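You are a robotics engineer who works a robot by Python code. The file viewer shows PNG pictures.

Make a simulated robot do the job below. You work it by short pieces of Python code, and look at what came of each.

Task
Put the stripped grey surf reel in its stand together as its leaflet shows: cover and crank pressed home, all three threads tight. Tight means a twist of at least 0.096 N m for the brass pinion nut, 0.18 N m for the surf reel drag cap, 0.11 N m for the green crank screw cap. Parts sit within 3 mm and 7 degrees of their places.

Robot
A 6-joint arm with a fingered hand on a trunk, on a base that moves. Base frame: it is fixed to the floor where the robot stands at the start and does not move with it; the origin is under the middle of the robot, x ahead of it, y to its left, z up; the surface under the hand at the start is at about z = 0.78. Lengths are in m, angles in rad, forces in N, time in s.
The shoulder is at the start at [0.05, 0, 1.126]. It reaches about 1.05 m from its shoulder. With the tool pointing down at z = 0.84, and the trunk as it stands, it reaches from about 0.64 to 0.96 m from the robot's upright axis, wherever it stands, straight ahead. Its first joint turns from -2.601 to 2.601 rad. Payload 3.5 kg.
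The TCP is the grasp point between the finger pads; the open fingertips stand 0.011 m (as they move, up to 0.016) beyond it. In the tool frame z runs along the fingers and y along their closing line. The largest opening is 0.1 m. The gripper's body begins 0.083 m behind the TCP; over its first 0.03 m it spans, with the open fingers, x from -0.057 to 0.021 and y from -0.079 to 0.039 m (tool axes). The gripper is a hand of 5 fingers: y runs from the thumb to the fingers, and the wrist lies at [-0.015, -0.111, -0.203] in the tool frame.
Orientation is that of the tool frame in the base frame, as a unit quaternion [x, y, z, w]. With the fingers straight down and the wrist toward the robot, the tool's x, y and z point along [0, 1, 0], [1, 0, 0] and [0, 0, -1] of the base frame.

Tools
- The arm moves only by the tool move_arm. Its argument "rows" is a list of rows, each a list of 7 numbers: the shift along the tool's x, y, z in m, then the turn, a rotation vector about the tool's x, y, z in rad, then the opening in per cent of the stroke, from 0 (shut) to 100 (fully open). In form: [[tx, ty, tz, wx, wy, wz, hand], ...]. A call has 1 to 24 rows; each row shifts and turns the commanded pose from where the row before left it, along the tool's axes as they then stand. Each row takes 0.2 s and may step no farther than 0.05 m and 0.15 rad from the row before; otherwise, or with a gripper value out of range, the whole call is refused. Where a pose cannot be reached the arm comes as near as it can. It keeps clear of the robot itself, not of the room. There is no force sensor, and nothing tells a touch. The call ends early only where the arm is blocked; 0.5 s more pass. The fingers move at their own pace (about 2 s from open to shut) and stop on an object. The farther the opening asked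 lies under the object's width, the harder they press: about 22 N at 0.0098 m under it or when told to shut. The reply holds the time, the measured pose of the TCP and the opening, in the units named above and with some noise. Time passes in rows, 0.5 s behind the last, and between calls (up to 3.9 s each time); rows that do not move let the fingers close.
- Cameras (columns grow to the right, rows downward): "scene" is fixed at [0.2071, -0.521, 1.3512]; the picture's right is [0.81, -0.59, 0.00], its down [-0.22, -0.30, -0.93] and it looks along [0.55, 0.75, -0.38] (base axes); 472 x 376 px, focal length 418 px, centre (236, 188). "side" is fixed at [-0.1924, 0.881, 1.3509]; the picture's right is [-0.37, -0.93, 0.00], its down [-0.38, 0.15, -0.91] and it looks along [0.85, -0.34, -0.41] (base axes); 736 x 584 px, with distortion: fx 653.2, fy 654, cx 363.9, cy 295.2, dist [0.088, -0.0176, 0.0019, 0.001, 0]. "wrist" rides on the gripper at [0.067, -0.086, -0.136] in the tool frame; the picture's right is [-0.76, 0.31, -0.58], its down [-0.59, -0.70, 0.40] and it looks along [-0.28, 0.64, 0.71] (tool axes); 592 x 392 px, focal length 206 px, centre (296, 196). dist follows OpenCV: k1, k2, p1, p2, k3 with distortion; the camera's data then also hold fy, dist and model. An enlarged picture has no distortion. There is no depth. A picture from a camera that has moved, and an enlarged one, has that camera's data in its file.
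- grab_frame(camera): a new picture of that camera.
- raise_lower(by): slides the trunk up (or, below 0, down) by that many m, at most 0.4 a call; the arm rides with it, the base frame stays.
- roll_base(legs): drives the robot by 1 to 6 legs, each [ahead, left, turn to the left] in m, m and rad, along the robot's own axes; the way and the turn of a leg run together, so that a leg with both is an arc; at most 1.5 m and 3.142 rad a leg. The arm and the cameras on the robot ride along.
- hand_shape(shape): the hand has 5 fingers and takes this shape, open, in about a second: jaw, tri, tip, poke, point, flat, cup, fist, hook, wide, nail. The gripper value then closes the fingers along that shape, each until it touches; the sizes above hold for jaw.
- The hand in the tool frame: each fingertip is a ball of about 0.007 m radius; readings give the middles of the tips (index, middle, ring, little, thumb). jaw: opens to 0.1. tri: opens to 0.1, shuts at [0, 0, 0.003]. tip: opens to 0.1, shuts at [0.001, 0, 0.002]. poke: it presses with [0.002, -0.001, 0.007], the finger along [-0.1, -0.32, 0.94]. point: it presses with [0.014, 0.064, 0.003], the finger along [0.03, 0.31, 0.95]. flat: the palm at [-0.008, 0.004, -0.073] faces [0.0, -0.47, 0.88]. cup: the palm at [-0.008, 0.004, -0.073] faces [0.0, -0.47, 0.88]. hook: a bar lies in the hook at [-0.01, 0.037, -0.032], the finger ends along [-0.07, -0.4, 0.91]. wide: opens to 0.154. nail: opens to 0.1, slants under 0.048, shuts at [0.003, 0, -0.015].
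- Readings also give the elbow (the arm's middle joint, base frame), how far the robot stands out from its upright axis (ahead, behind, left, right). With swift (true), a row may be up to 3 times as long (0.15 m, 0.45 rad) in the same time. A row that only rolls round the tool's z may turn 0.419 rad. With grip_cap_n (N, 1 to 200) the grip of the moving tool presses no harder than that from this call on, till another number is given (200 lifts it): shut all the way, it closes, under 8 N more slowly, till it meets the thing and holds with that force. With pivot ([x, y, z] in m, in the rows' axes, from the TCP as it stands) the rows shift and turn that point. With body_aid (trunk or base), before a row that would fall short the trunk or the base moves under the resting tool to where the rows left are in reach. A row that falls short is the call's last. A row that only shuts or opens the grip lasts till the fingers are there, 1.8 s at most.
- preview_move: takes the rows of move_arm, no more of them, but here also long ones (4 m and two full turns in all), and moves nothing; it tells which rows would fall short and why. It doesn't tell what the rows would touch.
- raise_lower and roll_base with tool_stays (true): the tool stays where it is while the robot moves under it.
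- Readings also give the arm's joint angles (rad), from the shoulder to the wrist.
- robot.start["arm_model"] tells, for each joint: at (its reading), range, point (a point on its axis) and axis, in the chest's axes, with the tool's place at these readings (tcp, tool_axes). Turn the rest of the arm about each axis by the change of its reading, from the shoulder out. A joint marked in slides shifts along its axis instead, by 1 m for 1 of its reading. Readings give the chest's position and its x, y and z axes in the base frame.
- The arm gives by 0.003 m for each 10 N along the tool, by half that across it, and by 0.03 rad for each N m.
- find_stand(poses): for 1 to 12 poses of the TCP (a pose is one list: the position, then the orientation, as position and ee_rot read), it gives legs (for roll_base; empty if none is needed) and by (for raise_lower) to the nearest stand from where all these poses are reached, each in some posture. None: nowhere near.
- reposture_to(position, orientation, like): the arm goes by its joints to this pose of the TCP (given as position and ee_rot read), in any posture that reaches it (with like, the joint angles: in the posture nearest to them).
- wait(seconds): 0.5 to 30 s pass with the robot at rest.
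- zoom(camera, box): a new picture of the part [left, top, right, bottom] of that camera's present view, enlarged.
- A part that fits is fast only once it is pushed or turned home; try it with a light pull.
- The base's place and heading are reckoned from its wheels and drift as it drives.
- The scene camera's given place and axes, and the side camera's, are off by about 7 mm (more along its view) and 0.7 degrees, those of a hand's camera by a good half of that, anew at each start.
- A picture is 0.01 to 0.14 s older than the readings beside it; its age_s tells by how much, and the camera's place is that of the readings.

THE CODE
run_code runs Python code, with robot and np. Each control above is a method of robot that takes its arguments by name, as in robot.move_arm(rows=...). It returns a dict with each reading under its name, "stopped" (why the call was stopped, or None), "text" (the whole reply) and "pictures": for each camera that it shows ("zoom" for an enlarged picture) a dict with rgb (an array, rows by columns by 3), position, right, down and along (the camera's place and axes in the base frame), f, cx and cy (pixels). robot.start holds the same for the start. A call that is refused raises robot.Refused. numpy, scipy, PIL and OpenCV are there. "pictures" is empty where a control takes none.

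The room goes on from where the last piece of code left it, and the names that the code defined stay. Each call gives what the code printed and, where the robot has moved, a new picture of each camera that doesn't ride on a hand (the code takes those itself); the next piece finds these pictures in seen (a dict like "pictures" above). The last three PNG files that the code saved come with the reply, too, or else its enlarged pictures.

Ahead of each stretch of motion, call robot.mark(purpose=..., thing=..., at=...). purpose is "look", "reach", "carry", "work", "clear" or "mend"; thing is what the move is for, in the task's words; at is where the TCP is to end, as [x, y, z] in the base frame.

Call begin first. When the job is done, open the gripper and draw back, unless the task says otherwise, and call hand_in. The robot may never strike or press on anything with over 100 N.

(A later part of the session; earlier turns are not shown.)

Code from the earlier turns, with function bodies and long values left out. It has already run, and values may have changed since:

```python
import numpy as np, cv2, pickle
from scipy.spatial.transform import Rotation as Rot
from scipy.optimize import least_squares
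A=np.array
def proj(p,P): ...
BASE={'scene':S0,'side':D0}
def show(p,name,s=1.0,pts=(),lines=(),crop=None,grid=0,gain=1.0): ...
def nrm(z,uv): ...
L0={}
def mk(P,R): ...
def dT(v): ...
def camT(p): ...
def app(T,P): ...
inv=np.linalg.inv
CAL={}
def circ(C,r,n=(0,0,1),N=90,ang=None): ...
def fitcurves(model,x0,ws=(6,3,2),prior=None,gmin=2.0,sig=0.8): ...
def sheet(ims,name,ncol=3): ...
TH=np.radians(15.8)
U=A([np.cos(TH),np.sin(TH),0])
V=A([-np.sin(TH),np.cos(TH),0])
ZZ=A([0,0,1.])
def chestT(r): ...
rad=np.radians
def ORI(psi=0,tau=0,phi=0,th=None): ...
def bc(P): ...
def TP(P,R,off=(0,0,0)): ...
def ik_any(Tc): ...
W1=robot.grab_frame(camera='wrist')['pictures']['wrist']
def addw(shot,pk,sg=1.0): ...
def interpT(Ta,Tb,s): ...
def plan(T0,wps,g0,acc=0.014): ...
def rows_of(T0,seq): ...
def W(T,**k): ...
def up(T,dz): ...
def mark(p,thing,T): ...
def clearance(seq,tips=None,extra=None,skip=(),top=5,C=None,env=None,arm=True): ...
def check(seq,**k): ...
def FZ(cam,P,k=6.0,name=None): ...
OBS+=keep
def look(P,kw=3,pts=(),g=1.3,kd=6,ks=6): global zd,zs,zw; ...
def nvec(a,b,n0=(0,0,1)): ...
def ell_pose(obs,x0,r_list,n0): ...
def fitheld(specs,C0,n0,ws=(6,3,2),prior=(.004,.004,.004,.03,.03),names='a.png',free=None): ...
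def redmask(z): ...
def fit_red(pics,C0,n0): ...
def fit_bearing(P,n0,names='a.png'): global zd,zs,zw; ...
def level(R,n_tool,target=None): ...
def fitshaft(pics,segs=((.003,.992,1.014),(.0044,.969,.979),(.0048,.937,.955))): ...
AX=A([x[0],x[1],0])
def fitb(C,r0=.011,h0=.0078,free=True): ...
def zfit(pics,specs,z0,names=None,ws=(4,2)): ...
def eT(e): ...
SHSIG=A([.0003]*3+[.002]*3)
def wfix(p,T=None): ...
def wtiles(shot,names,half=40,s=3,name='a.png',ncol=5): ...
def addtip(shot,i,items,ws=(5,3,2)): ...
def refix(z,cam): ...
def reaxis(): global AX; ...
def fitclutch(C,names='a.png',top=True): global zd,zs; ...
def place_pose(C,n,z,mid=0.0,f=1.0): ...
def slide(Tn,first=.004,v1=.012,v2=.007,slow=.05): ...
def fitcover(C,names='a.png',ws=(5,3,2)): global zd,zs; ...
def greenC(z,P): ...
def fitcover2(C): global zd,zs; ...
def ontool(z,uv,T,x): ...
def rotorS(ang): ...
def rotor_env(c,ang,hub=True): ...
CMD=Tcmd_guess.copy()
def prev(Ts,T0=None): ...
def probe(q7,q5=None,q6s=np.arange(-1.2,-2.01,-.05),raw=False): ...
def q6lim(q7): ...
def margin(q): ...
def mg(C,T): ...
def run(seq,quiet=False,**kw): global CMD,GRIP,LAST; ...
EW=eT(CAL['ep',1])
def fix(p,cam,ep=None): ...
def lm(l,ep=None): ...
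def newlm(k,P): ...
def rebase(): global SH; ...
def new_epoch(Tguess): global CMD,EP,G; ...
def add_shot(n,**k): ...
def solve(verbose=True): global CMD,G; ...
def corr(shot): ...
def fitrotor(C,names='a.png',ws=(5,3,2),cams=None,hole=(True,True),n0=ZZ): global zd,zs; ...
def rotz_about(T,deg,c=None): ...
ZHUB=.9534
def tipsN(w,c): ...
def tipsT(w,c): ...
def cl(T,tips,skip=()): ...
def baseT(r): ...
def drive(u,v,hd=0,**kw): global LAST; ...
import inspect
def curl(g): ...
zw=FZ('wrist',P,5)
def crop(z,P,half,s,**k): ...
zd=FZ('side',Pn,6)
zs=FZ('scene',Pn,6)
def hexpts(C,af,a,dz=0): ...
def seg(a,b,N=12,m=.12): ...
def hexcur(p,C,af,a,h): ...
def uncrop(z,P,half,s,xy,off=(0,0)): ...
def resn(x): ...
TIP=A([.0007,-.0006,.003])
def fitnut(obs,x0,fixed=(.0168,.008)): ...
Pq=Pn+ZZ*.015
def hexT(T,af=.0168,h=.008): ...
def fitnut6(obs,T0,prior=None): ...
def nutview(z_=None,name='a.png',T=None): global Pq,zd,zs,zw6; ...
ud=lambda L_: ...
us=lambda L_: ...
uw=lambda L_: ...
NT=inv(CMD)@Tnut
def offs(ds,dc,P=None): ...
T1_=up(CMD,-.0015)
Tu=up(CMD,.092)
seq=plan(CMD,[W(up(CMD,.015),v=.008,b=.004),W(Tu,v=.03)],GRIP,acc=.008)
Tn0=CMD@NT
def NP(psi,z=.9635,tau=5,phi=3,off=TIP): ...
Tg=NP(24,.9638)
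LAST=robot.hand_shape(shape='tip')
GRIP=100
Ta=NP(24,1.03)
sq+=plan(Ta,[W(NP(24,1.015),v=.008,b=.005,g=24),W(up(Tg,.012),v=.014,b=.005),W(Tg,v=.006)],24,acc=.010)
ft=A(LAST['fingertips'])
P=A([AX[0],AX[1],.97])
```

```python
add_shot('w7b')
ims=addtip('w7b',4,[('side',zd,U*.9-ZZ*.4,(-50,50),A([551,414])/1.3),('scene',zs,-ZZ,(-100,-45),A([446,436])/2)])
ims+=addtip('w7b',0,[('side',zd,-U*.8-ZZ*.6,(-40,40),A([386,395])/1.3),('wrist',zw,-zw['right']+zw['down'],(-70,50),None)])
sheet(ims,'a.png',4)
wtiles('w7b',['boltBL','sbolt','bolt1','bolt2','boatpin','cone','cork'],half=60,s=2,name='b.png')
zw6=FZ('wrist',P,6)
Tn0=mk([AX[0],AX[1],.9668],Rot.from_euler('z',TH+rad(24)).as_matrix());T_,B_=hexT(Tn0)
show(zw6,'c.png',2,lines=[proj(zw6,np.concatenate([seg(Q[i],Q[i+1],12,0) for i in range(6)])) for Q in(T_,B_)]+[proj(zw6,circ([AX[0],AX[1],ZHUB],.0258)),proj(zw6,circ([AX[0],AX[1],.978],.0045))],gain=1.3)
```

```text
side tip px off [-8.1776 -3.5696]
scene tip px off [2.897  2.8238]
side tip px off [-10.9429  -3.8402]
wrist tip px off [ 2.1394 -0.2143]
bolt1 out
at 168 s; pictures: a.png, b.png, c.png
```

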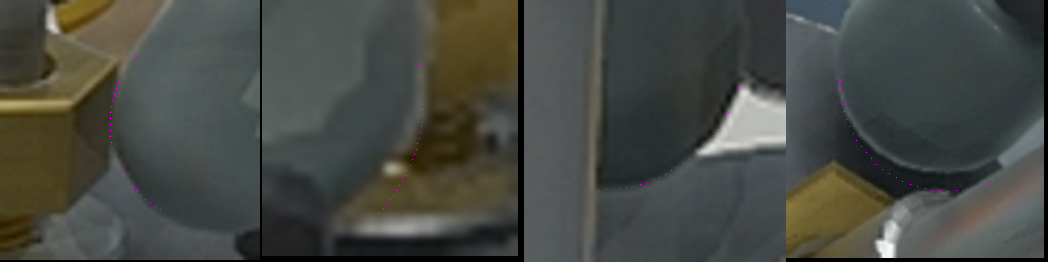

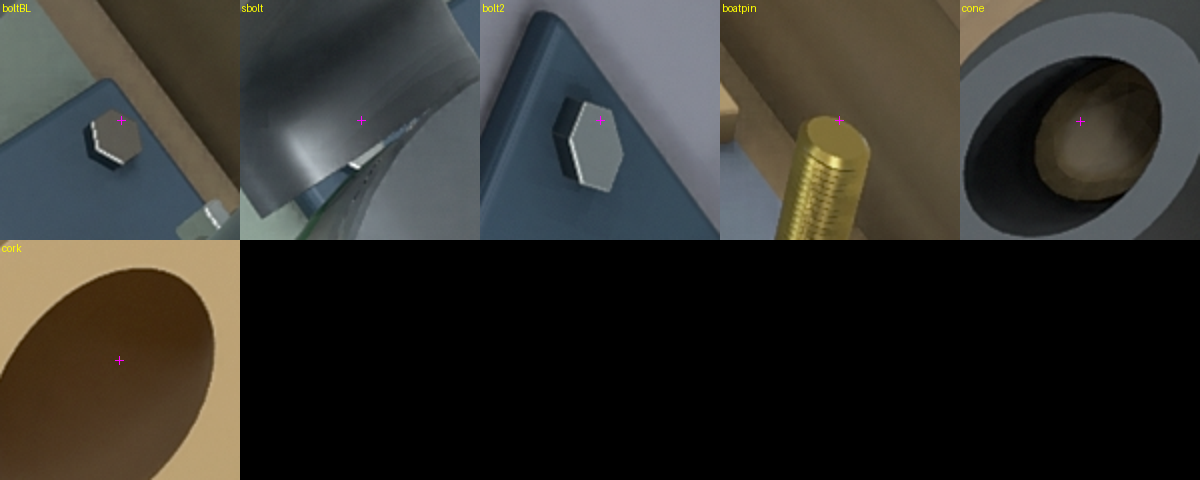

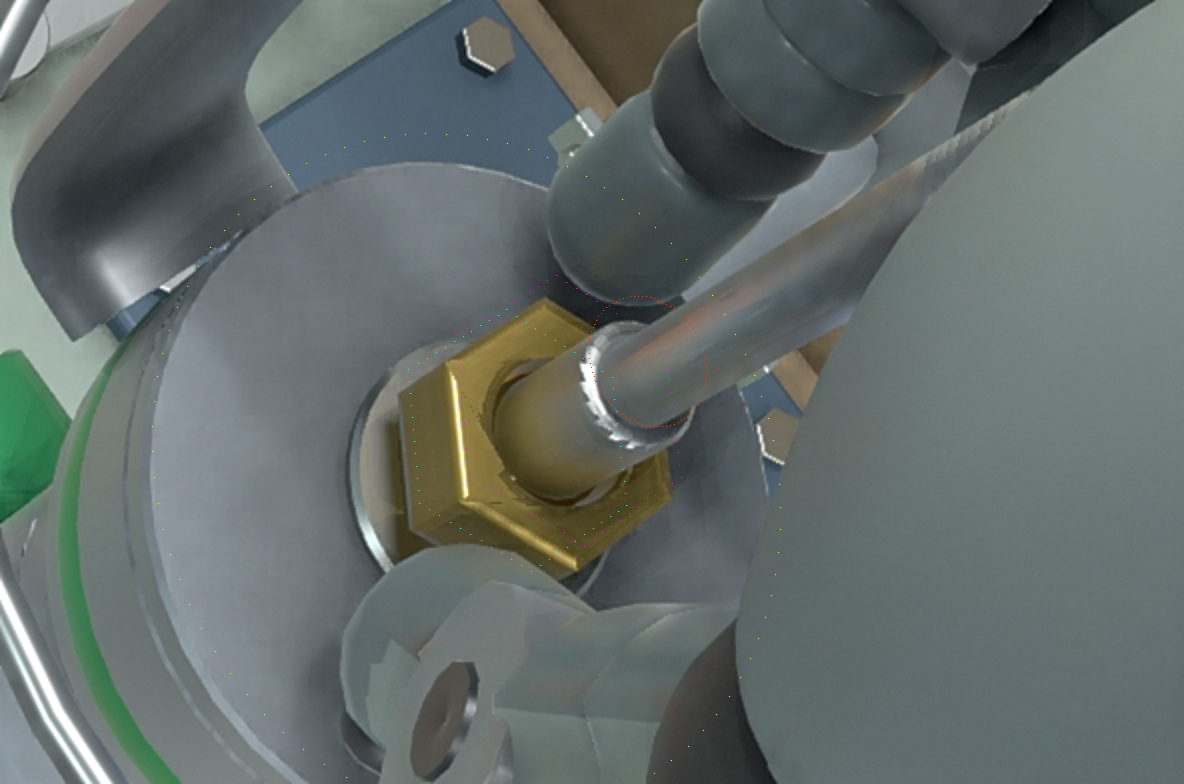

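```python
del OBS[-1];del OBS[-2]
OBS.append(('scene','w7b',ft[4],nrm(zs,A([446,434])/2),1.5/zs['f']))
OBS.append(('wrist','w7b',ft[0],nrm(FZ('wrist',P,5),A([502,200])/1.6),1.5/zw['f']))
addw('w7b',{'boltBL':(117,137),'bolt2':(597,146),'boatpin':(832,136),'cone':(1063,147)})
def known(name,Pk):
    """a landmark whose place is known in the work frame"""
    L0[name]=app(EW,Pk);CAL['lm',name]=app(EW,Pk)
    for cam in('side','scene'):
        z=FZ(cam,Pk,6);OBS.append((cam,None,name,nrm(z,proj(z,Pk)),.5/z['f']))
print(SHSIG)
xw,e=fitnut6([(zw6,A([(446,362),(546,297),(672,502),(576,571),(463,503)])/2,1,1),(zw6,A([(399,397),(411,533)])/2,0,1)],Tn0,prior=[1,1,1,.002,.002,.02]);print(bc(xw[:3,3]),e)
```

```text
[0.0003 0.0003 0.0003 0.002  0.002  0.002 ]
[-0.0017 -0.001   0.9664] 1.4162008540321551
at 168 s; pictures: 596_zoom.png
```

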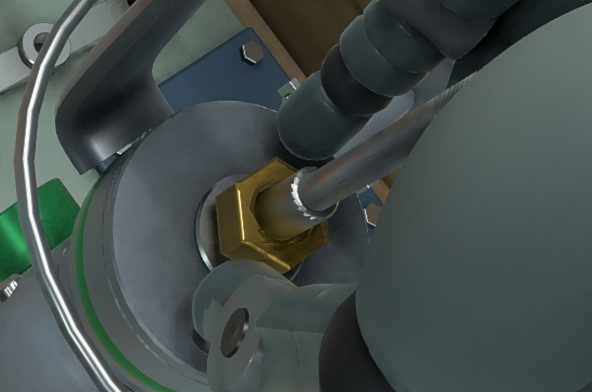

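```python
def resect(shot,extra=(),sig=(.003,.003,.003,.008,.008,.008),apply=True):
    """extra: (work point, normalised wrist pixel, sigma). Folds the offset into CMD and drops the shot's observations."""
    global CMD
    ob=[o for o in OBS if o[1]==shot];Cs={c:inv(camT(fix(BASE[c],c))) for c in('side','scene')}
    TW=inv(CMD)@camT(wfix(W1))
    def res(x):
        T=CMD@dT(x);Wc=inv(T@TW);r=[]
        for c,s,l,nn,sg in ob:
            if c=='wrist' and not isinstance(l,str): continue
            Pt=lm(l) if isinstance(l,str) else app(T,l);q=app(Wc if c=='wrist' else Cs[c],Pt)
            r.append((q[:2]/q[2]-nn)/(sg if isinstance(l,str) else sg*2))
        for Pt,nn,sg in extra: q=app(Wc,Pt);r.append((q[:2]/q[2]-nn)/sg)
        return np.concatenate(r+[x/A(sig)])
    so=least_squares(res,np.zeros(6),loss='soft_l1',f_scale=2,x_scale=1e-3)
    T=CMD@dT(so.x);d=T[:3,3]-CMD[:3,3]
    print('offset u,v,z mm',np.round([d@U*1e3,d@V*1e3,d[2]*1e3],2),'rot',so.x[3:],'res',so.fun.round(1))
    if apply:
        CMD=T;OBS[:]=[o for o in OBS if o[1]!=shot]
    return T
ex=[(A([AX[0],AX[1],.9668]),nrm(zw6,proj(zw6,xw[:3,3])),1/zw6['f'])]
T=resect('w7b',ex,apply=False)
```

```text
offset u,v,z mm [1.56 1.02 0.57] rot [-0.0021  0.0002 -0.0021] res [ 0.9  0.5  2.3  0.5  0.1 -1.2 -0.1 -1.3  0.  -0.1  1.2  0.2 -0.2  0.8 -0.5  0.2  0.1  0.6 -0.2 -0.3  0.  -0.3]
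at 168 s; pictures: none, as the robot has not moved
```

```python
T=resect('w7b',ex)
TIP=A([.0004,-.0006,.003])
def arcseq(p0,p1,g,z0,z1=None,n=None,f=NP):
    z1=z0 if z1 is None else z1;n=n or max(2,int(np.ceil(abs(p1-p0)/15.))+1)
    s=np.linspace(0,1,n+1)[1:];s=.5*s+.5*(1-np.cos(np.pi*s))/2
    return [(f(p0+(p1-p0)*t,z0+(z1-z0)*t),g) for t in s]
mark('work','brass pinion nut',NP(-5,.9633))
Tg=NP(24,.9635)
sq=[(Tg,24),(Tg,0),(Tg,0)]+arcseq(24,-5,0,.9635,.9632)
print(A(rows_of(CMD,sq)).round(3))
run(sq,grip_cap_n=10)
def nutangle(z0=.9655,a0=0,name='a.png'):
    global zd,zs,zw6,Pq
    Pq=A([AX[0],AX[1],.963]);zd=FZ('side',Pq,6);zs=FZ('scene',Pq,6);zw6=FZ('wrist',Pq,6)
    Tn_=mk([AX[0],AX[1],z0],Rot.from_euler('z',TH+rad(a0)).as_matrix());T_,B_=hexT(Tn_);ims=[];ims2=[]
    for z,half,s in((zd,88,3),(zs,66,4),(zw6,132,2)):
        ims.append(crop(z,Pq,half,s));ims2.append(crop(z,Pq,half,s,pts=[proj(z,t) for t in list(T_)+list(B_)]))
    sheet(ims+ims2,name,3)
nutangle(.9665,-5)
```

```text
offset u,v,z mm [1.56 1.02 0.57] rot [-0.0021  0.0002 -0.0021] res [ 0.9  0.5  2.3  0.5  0.1 -1.2 -0.1 -1.3  0.  -0.1  1.2  0.2 -0.2  0.8 -0.5  0.2  0.1  0.6 -0.2 -0.3  0.  -0.3]
[[-0.    -0.002  0.001  0.002 -0.     0.002 24.   ]
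 [-0.     0.     0.     0.     0.    -0.     0.   ]
 [-0.     0.     0.     0.     0.    -0.     0.   ]
 [-0.    -0.     0.    -0.013  0.008  0.147  0.   ]
 [-0.    -0.     0.    -0.018  0.011  0.21   0.   ]
 [-0.    -0.     0.    -0.013  0.008  0.147  0.   ]]
t 170.4 bench [-0.0002 -0.0053  0.9678] err mm [ 0.5 -4.4  1.7] rot [-0.0047  0.0033 -0.0104] w 0.0189 chest z 1.2074
   tips [[0.0009, 0.0121, 0.003], [-0.0074, -0.0161, -0.0484], [-0.0228, -0.0192, -0.0554], [-0.0319, -0.0169, -0.0625], [-0.0013, -0.0135, 0.0028]] q [0.131, 1.51, 0.0, 0.054, 0.113, -0.923, -0.054]
at 170 s; pictures: scene, side, a.png
```

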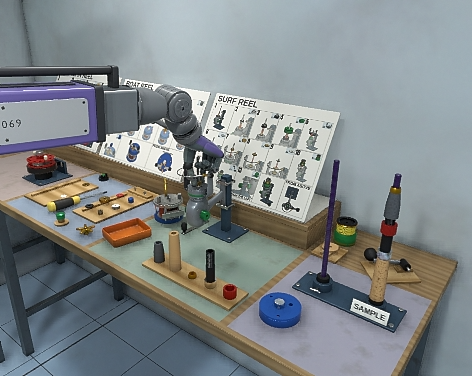

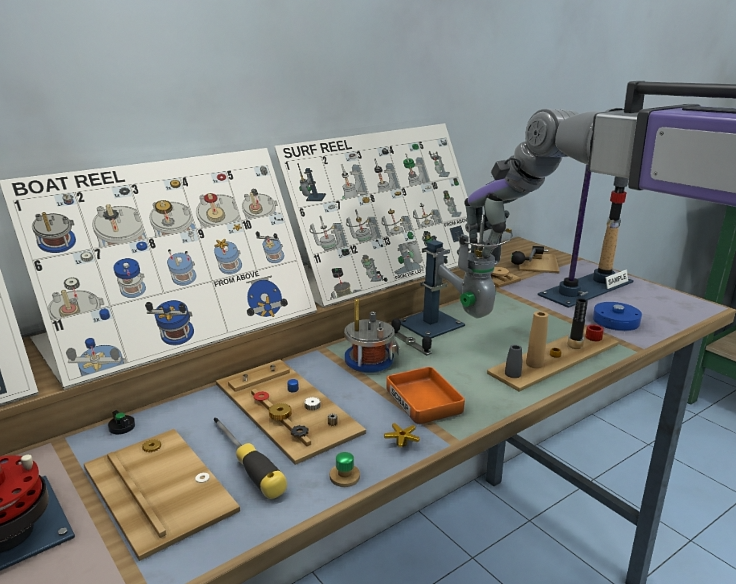

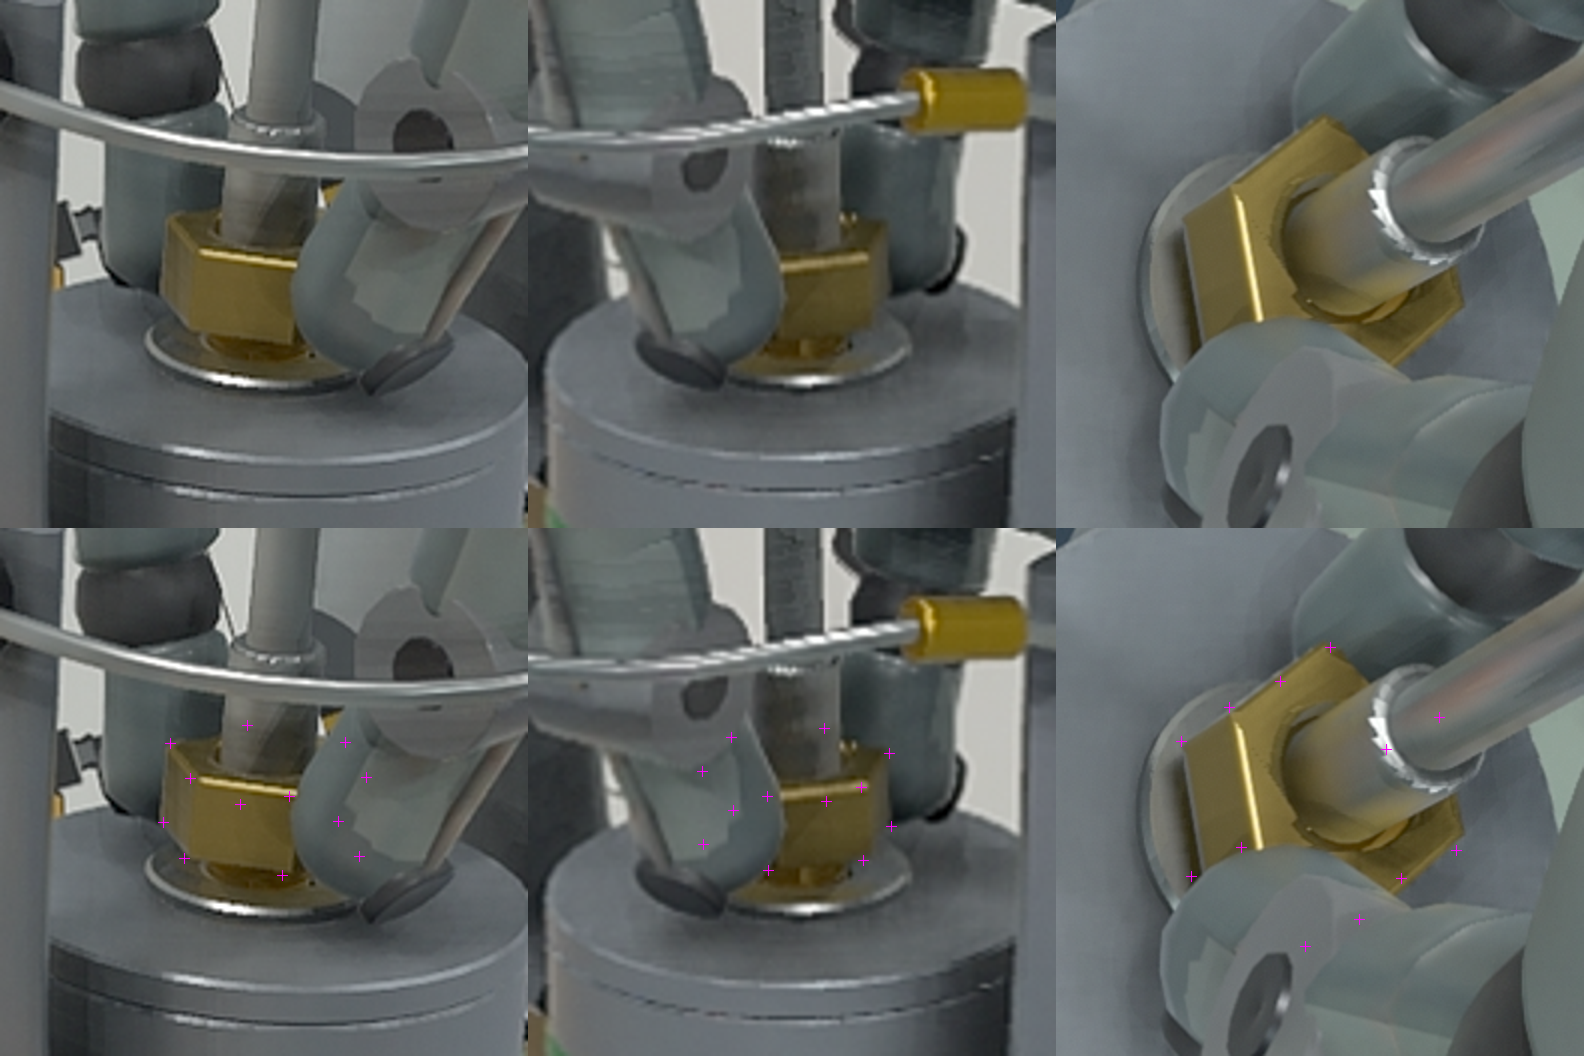

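```python
def stroke(pa,pb,z0,z1,cap=10,op=24,pcur=None):
    pc=PSI if pcur is None else pcur;zc=app(CMD,TIP)[2]
    sq=[(CMD,op)]+arcseq(pc,pa,op,zc,z0,n=4);sq+=[(sq[-1][0],0),(sq[-1][0],0)]+arcseq(pa,pb,0,z0,z1,n=5)
    return sq
PSI=-5
sq=stroke(58,-6,.9633,.9630);print(np.abs(A(rows_of(CMD,sq))).max(0).round(3));check(sq[:5],tips=tipsT(.024,curl(24)))
run(sq,grip_cap_n=10);PSI=-6
nutangle(.966,0)
```

```text
[ 0.     0.     0.     0.029  0.017  0.33  24.   ]
5 rows; margin 0.11 dq max [0.04 0.   0.   0.03 0.18 0.18 0.4 ] end q [ 0.23  1.51  0.    0.15  0.59 -1.42 -1.29]
  clear [('thumb', 'rotor', 0.2, 4), ('ring', 'rotor', 1.2, 0), ('little', 'rotor', 1.8, 0), ('index', 'shaft', 1.8, 1), ('middle', 'shaft', 2.5, 4)]
t 175.3 bench [ 0.0007 -0.0061  0.9674] err mm [ 1.6 -4.8  1.5] rot [-0.0005 -0.0026 -0.0133] w 0.0133 chest z 1.2075
   tips [[0.0019, 0.0117, 0.0023], [-0.0082, -0.0159, -0.0478], [-0.0233, -0.0204, -0.0549], [-0.0319, -0.0169, -0.0625], [-0.0017, -0.0147, 0.0026]] q [0.129, 1.506, 0.0, 0.052, 0.103, -0.913, -0.028]
at 175 s; pictures: scene, side, a.png
```

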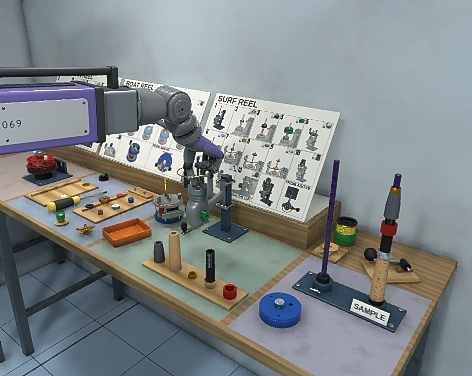

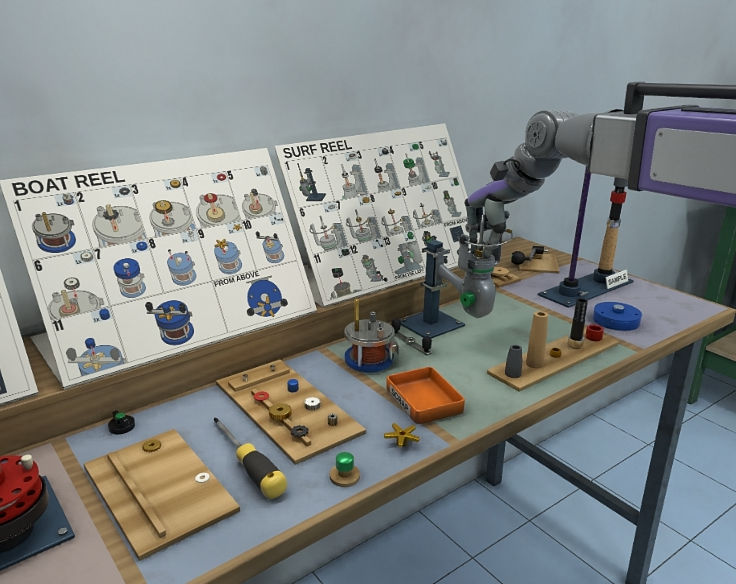

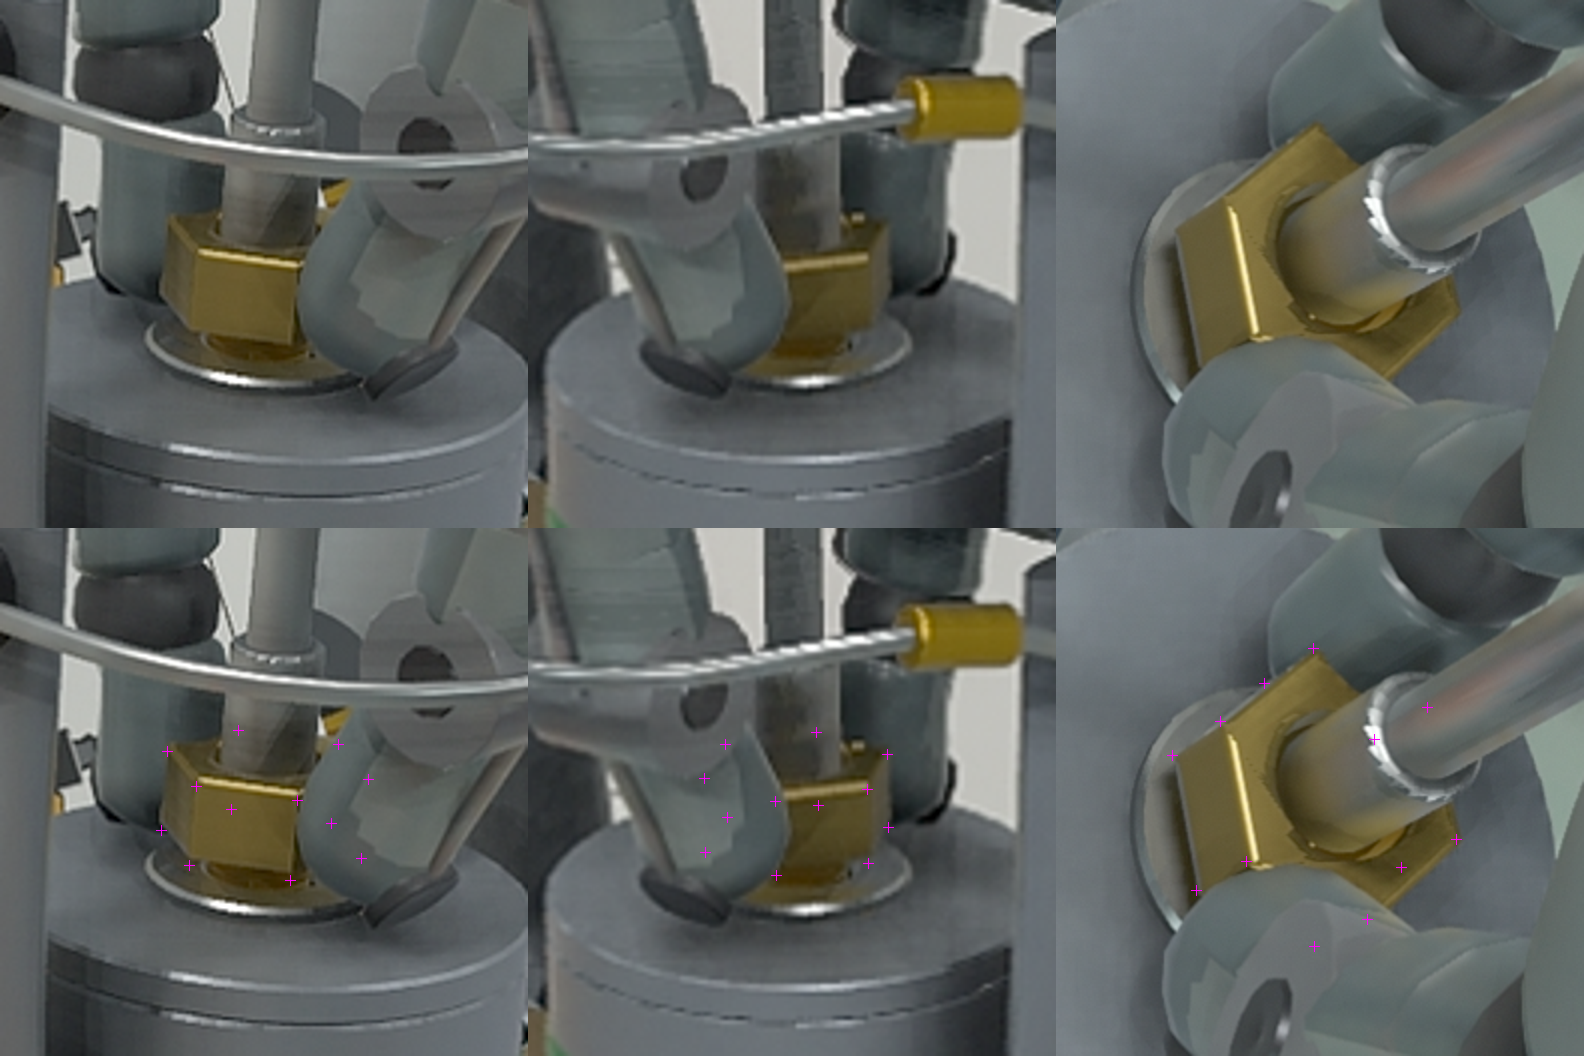

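```python
REF=[(zd,zs)]
sq=[(CMD,24)]+arcseq(-6,58,24,.9630,.9633,n=4);sq+=[(sq[-1][0],0),(sq[-1][0],0)]+arcseq(58,26,0,.9633,.9632,n=3)
run(sq,grip_cap_n=10);PSI=26
nutangle(.9667,30)
```

```text
t 180.5 bench [ 0.0008 -0.006   0.9681] err mm [ 1.3 -5.4  2. ] rot [-0.0008  0.0037 -0.0091] w 0.0123 chest z 1.2075
   tips [[0.0007, 0.0119, 0.0027], [-0.0072, -0.015, -0.0496], [-0.0233, -0.0204, -0.0549], [-0.0319, -0.0169, -0.0625], [-0.0013, -0.0149, 0.0014]] q [0.211, 1.511, 0.0, 0.089, 0.463, -1.114, -0.757]
at 180 s; pictures: scene, side, a.png
```

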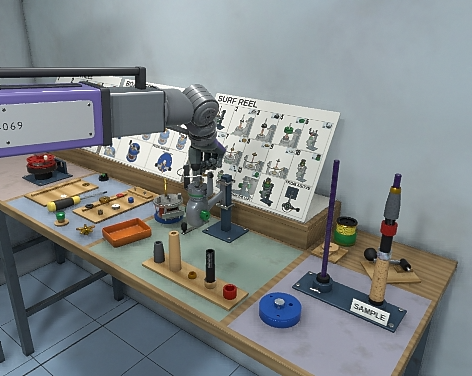

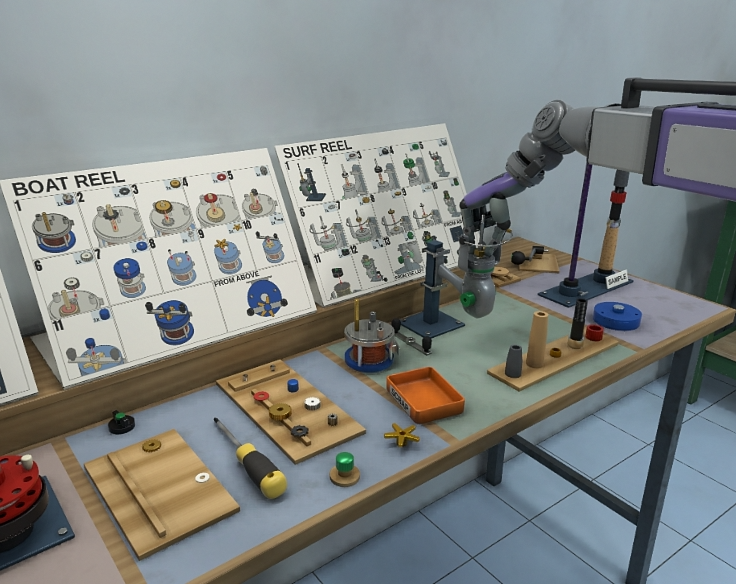

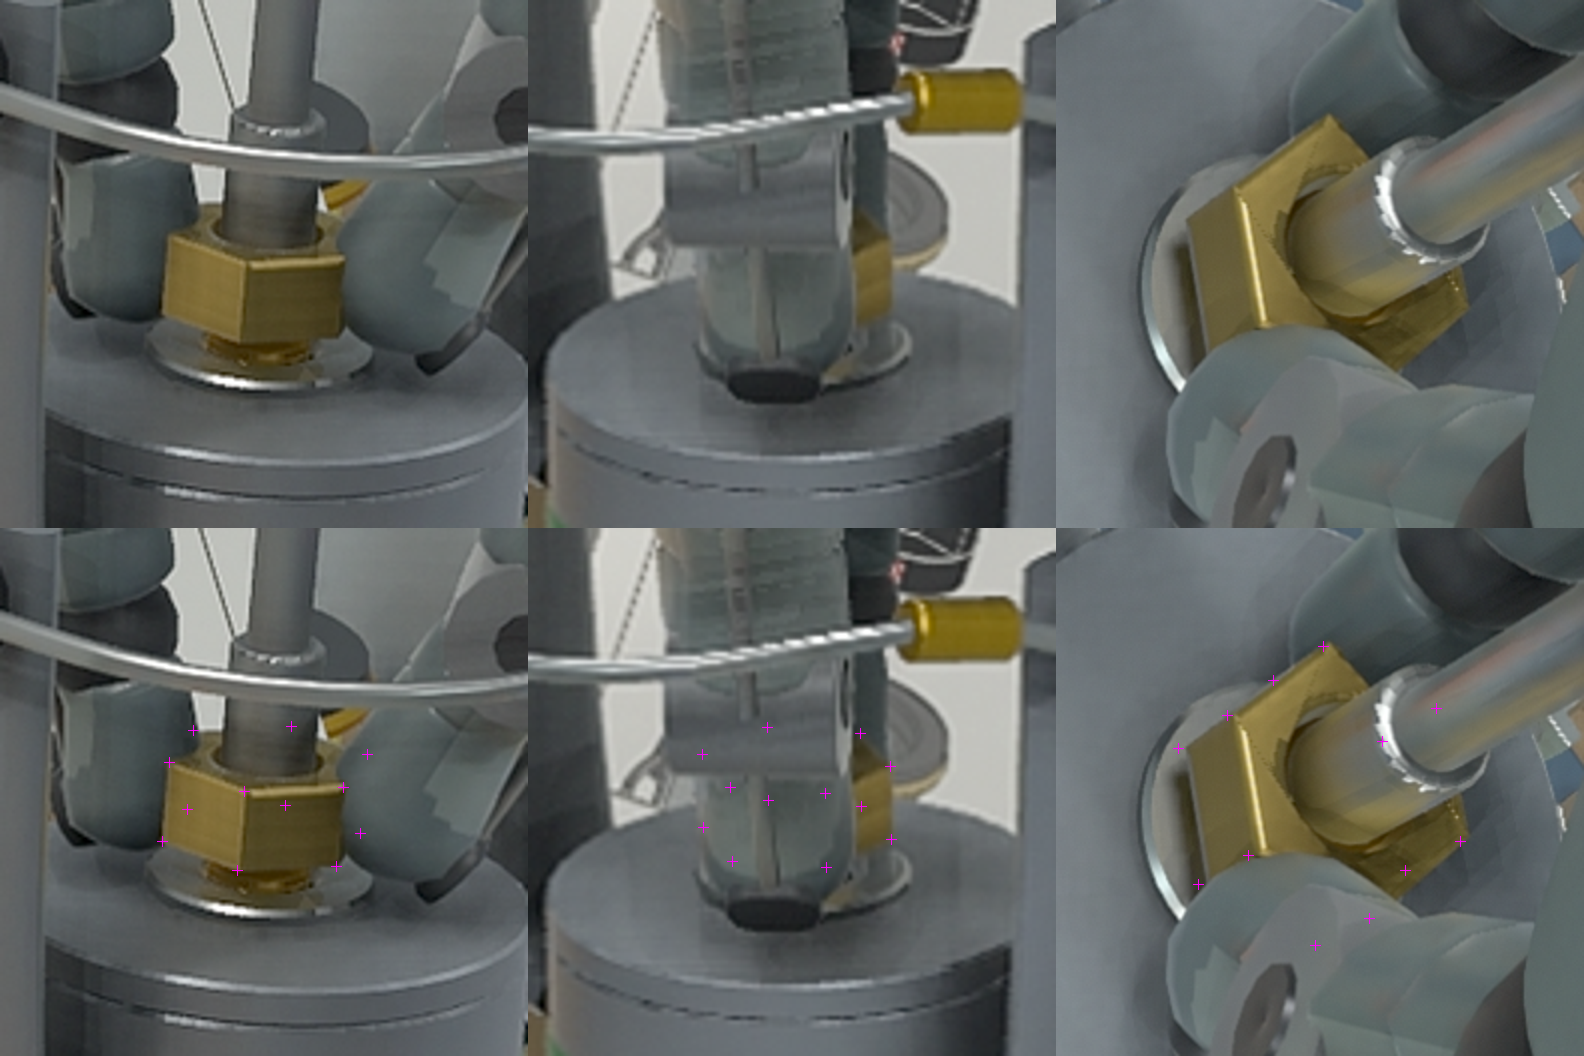

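```python
def nutfit(z0,a0,pics=None):
    pics=pics or (zd,)
    def model(x):
        out=[]
        for p in pics:
            Tn_=mk([AX[0],AX[1],x[0]],Rot.from_euler('z',TH+rad(a0+x[1]*1000)).as_matrix());T_,B_=hexT(Tn_)
            T0_,B0_=hexT(mk([AX[0],AX[1],z0],Rot.from_euler('z',TH+rad(a0)).as_matrix()));c=A([AX[0],AX[1],z0])
            v=(p['position']-c)*A([1,1,0]);v/=np.linalg.norm(v)
            for i in range(6):
                m=((T0_[i]+T0_[i+1])/2-c);m/=np.linalg.norm(m)
                if m@v>.3 and np.cross(v,m)[2]<.5: out.append((p,seg(B_[i],B_[i+1],14)));out.append((p,seg(T_[i],B_[i],8,.2)))
        return out
    x,e=fitcurves(model,[z0,0],ws=(3,2),prior=[.002,.01]);return x[0],a0+x[1]*1000,e
print(nutfit(.9667,0,REF[0][:1]),nutfit(.9667,31))
sq=arcseq(26,-6,0,.9632,.9627,n=3)
sq+=[(sq[-1][0],24)]+arcseq(-6,58,24,.9630,.9650,n=4);sq+=[(sq[-1][0],0),(sq[-1][0],0)]+[(NP(56,.9640),0)]+arcseq(56,-6,0,.9636,.9628,n=5)
run(sq,grip_cap_n=10);PSI=-6
nutangle(.9667,0);print(nutfit(.9665,0))
```

```text
(np.float64(0.9667029327710761), np.float64(-0.4456372429139809), 0.2297946338019211) (np.float64(0.9666620385805099), np.float64(30.6069847077365), 0.01756672789953037)
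t 185.4 bench [ 0.0006 -0.0059  0.9679] err mm [ 1.4 -4.6  2.2] rot [-0.0036 -0.     -0.0131] w 0.0095 chest z 1.2075
   tips [[0.0022, 0.0116, 0.003], [-0.0086, -0.0161, -0.0481], [-0.0231, -0.0187, -0.0544], [-0.031, -0.0179, -0.062], [-0.0014, -0.0145, 0.0024]] q [0.129, 1.506, 0.0, 0.052, 0.105, -0.913, -0.035]
(np.float64(0.9663699234792483), np.float64(1.5441277598333125), 0.21683859330237212)
at 185 s; pictures: scene, side, a.png
```

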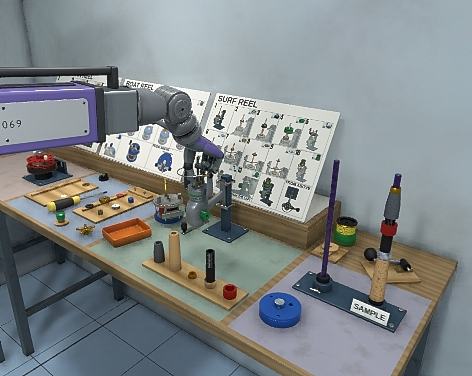

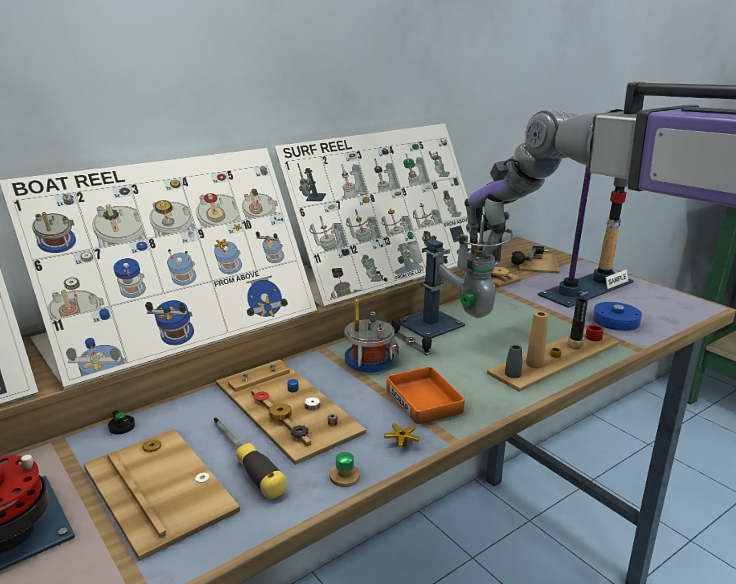

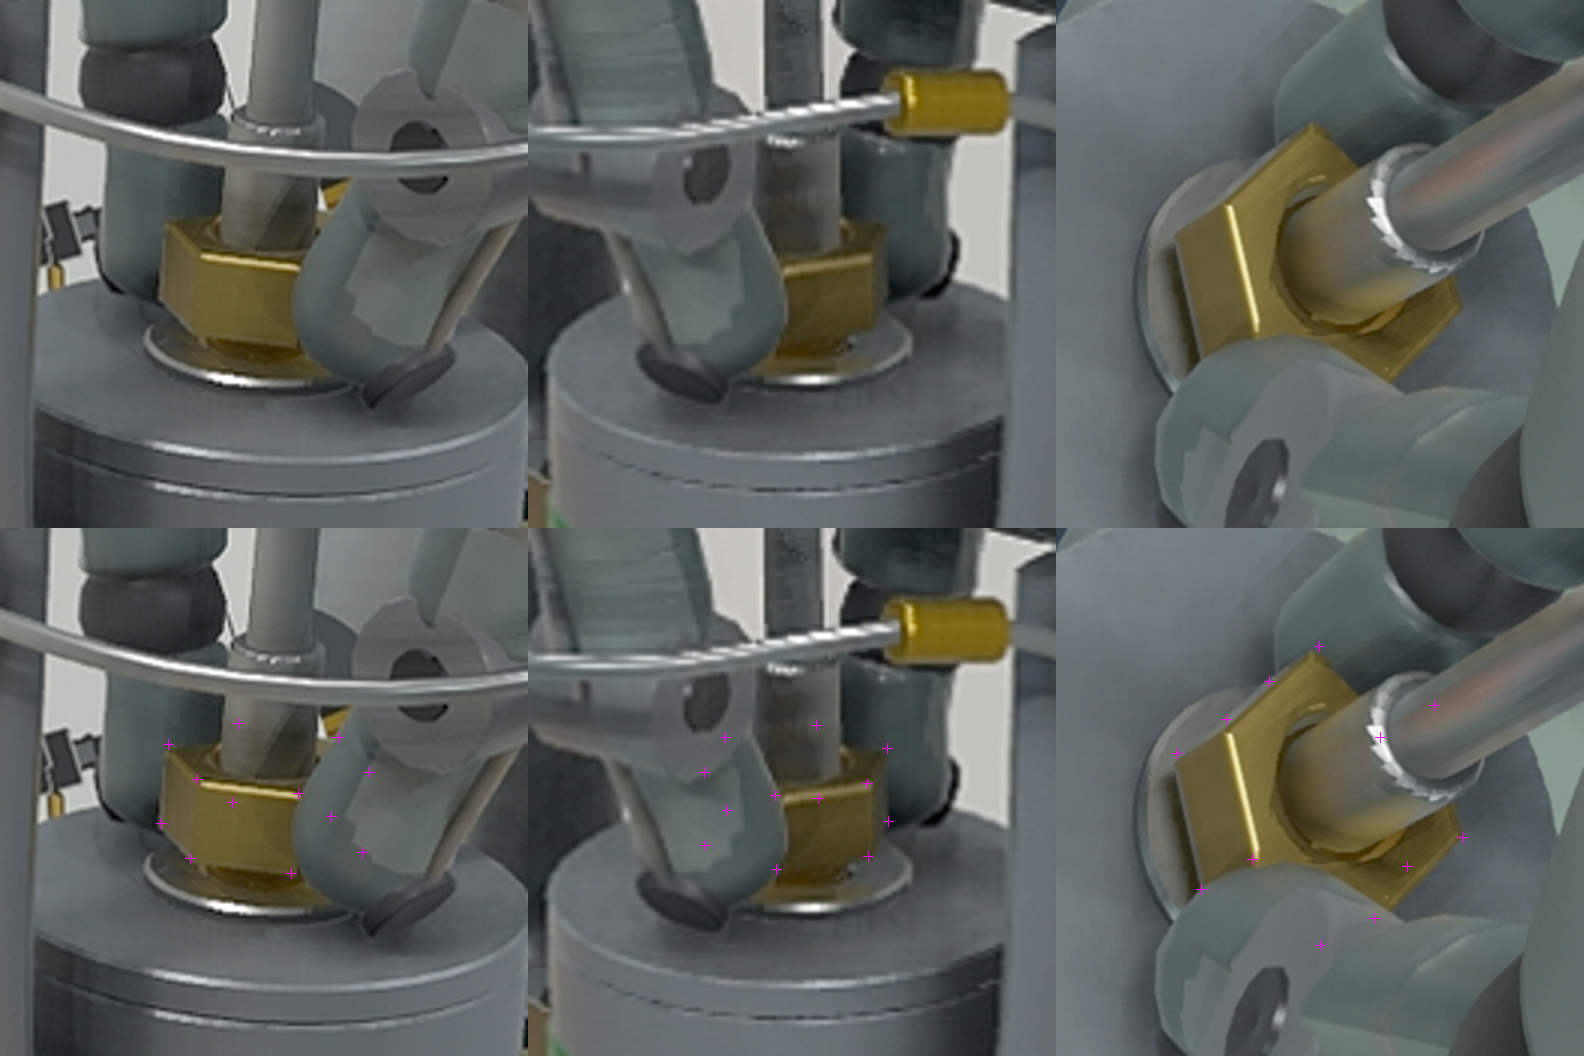

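```python
def nutstroke(zg,ze,pa=58,pb=-5,cap=10):
    global PSI
    zc=app(CMD,TIP)[2]
    sq=[(CMD,24)]+arcseq(PSI,pa,24,max(zc,zg-.001),zg,n=4);sq+=[(sq[-1][0],0),(sq[-1][0],0)]+arcseq(pa,pb,0,zg-.0005,ze,n=5)
    run(sq,grip_cap_n=cap);PSI=pb
nutstroke(.9645,.9630)
nutangle(.966,0);print(nutfit(.9662,0))
```

```text
t 190.3 bench [-0.0011 -0.0057  0.9663] err mm [-0.3 -5.   0.4] rot [-0.0005  0.0025 -0.015 ] w 0.012 chest z 1.2099
   tips [[0.0009, 0.0138, 0.0026], [-0.0077, -0.0158, -0.0497], [-0.0229, -0.0195, -0.0544], [-0.0313, -0.0169, -0.0621], [-0.0007, -0.0139, 0.0031]] q [0.131, 1.506, 0.0, 0.052, 0.117, -0.92, -0.052]
(np.float64(0.966187404975847), np.float64(2.404899918914329), 0.23727123800528852)
at 190 s; pictures: scene, side, a.png
```

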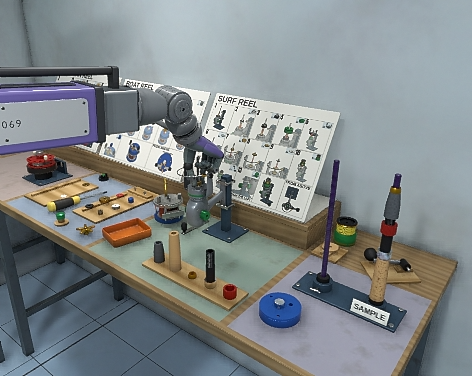

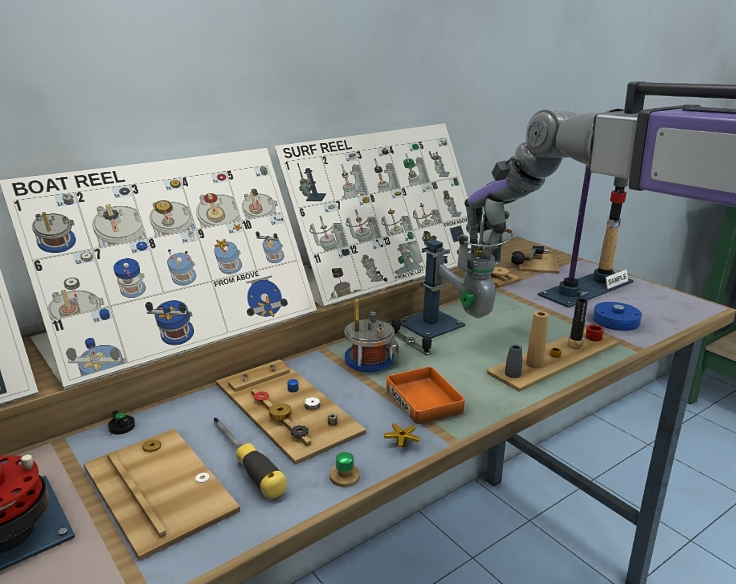

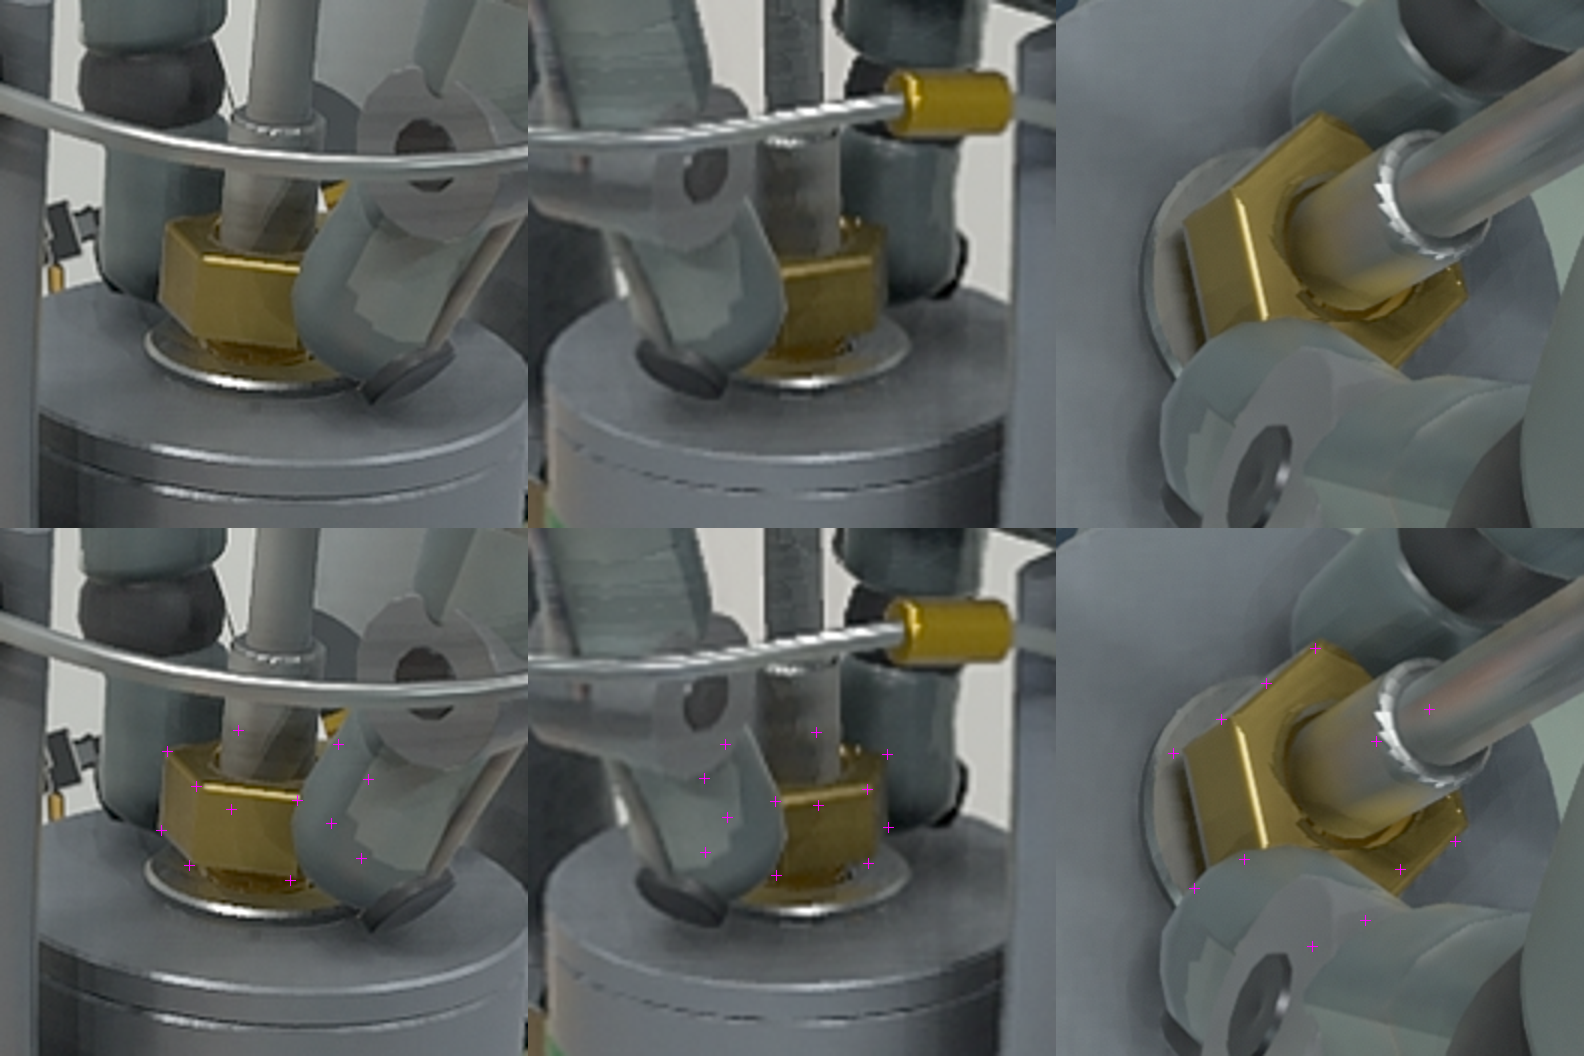

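```python
def nutstrokes(n,z=.9633,pa=58,pb=-5,cap=10,op=23):
    global PSI
    sq=[];T=CMD
    for i in range(n):
        zc=app(T,TIP)[2]
        sq+=[(T,op)]+arcseq(PSI,pa,op,max(zc,z+.0003),z+.0003,n=4);sq+=[(sq[-1][0],0),(sq[-1][0],0)]+arcseq(pa,pb,0,z+.0002,z,n=5);T=sq[-1][0];PSI=pb
    run(sq,quiet=True,grip_cap_n=cap)
zt_=.9662
for i in range(3):
    nutstrokes(2)
    Pq=A([AX[0],AX[1],.963]);zd=FZ('side',Pq,6);r_=nutfit(zt_-.00033,1);print(LAST['clock'],np.round(r_,5),LAST['fingertips'][0],LAST['fingertips'][4])
    if r_[0]>zt_-.00015: break
    zt_=r_[0]
nutangle(zt_,1)
```

```text
197.6 [ 0.966  -0.6762  0.2872] [0.0009, 0.0138, 0.0026] [-0.0017, -0.0134, 0.0022]
204.6 [ 0.9659 -2.927   0.3414] [0.0009, 0.0138, 0.0026] [-0.0014, -0.0139, 0.0012]
212.9 [0.9655 5.0822 0.1494] [0.0008, 0.0144, 0.0026] [-0.0002, -0.0126, 0.0027]
at 213 s; pictures: scene, side, a.png
```

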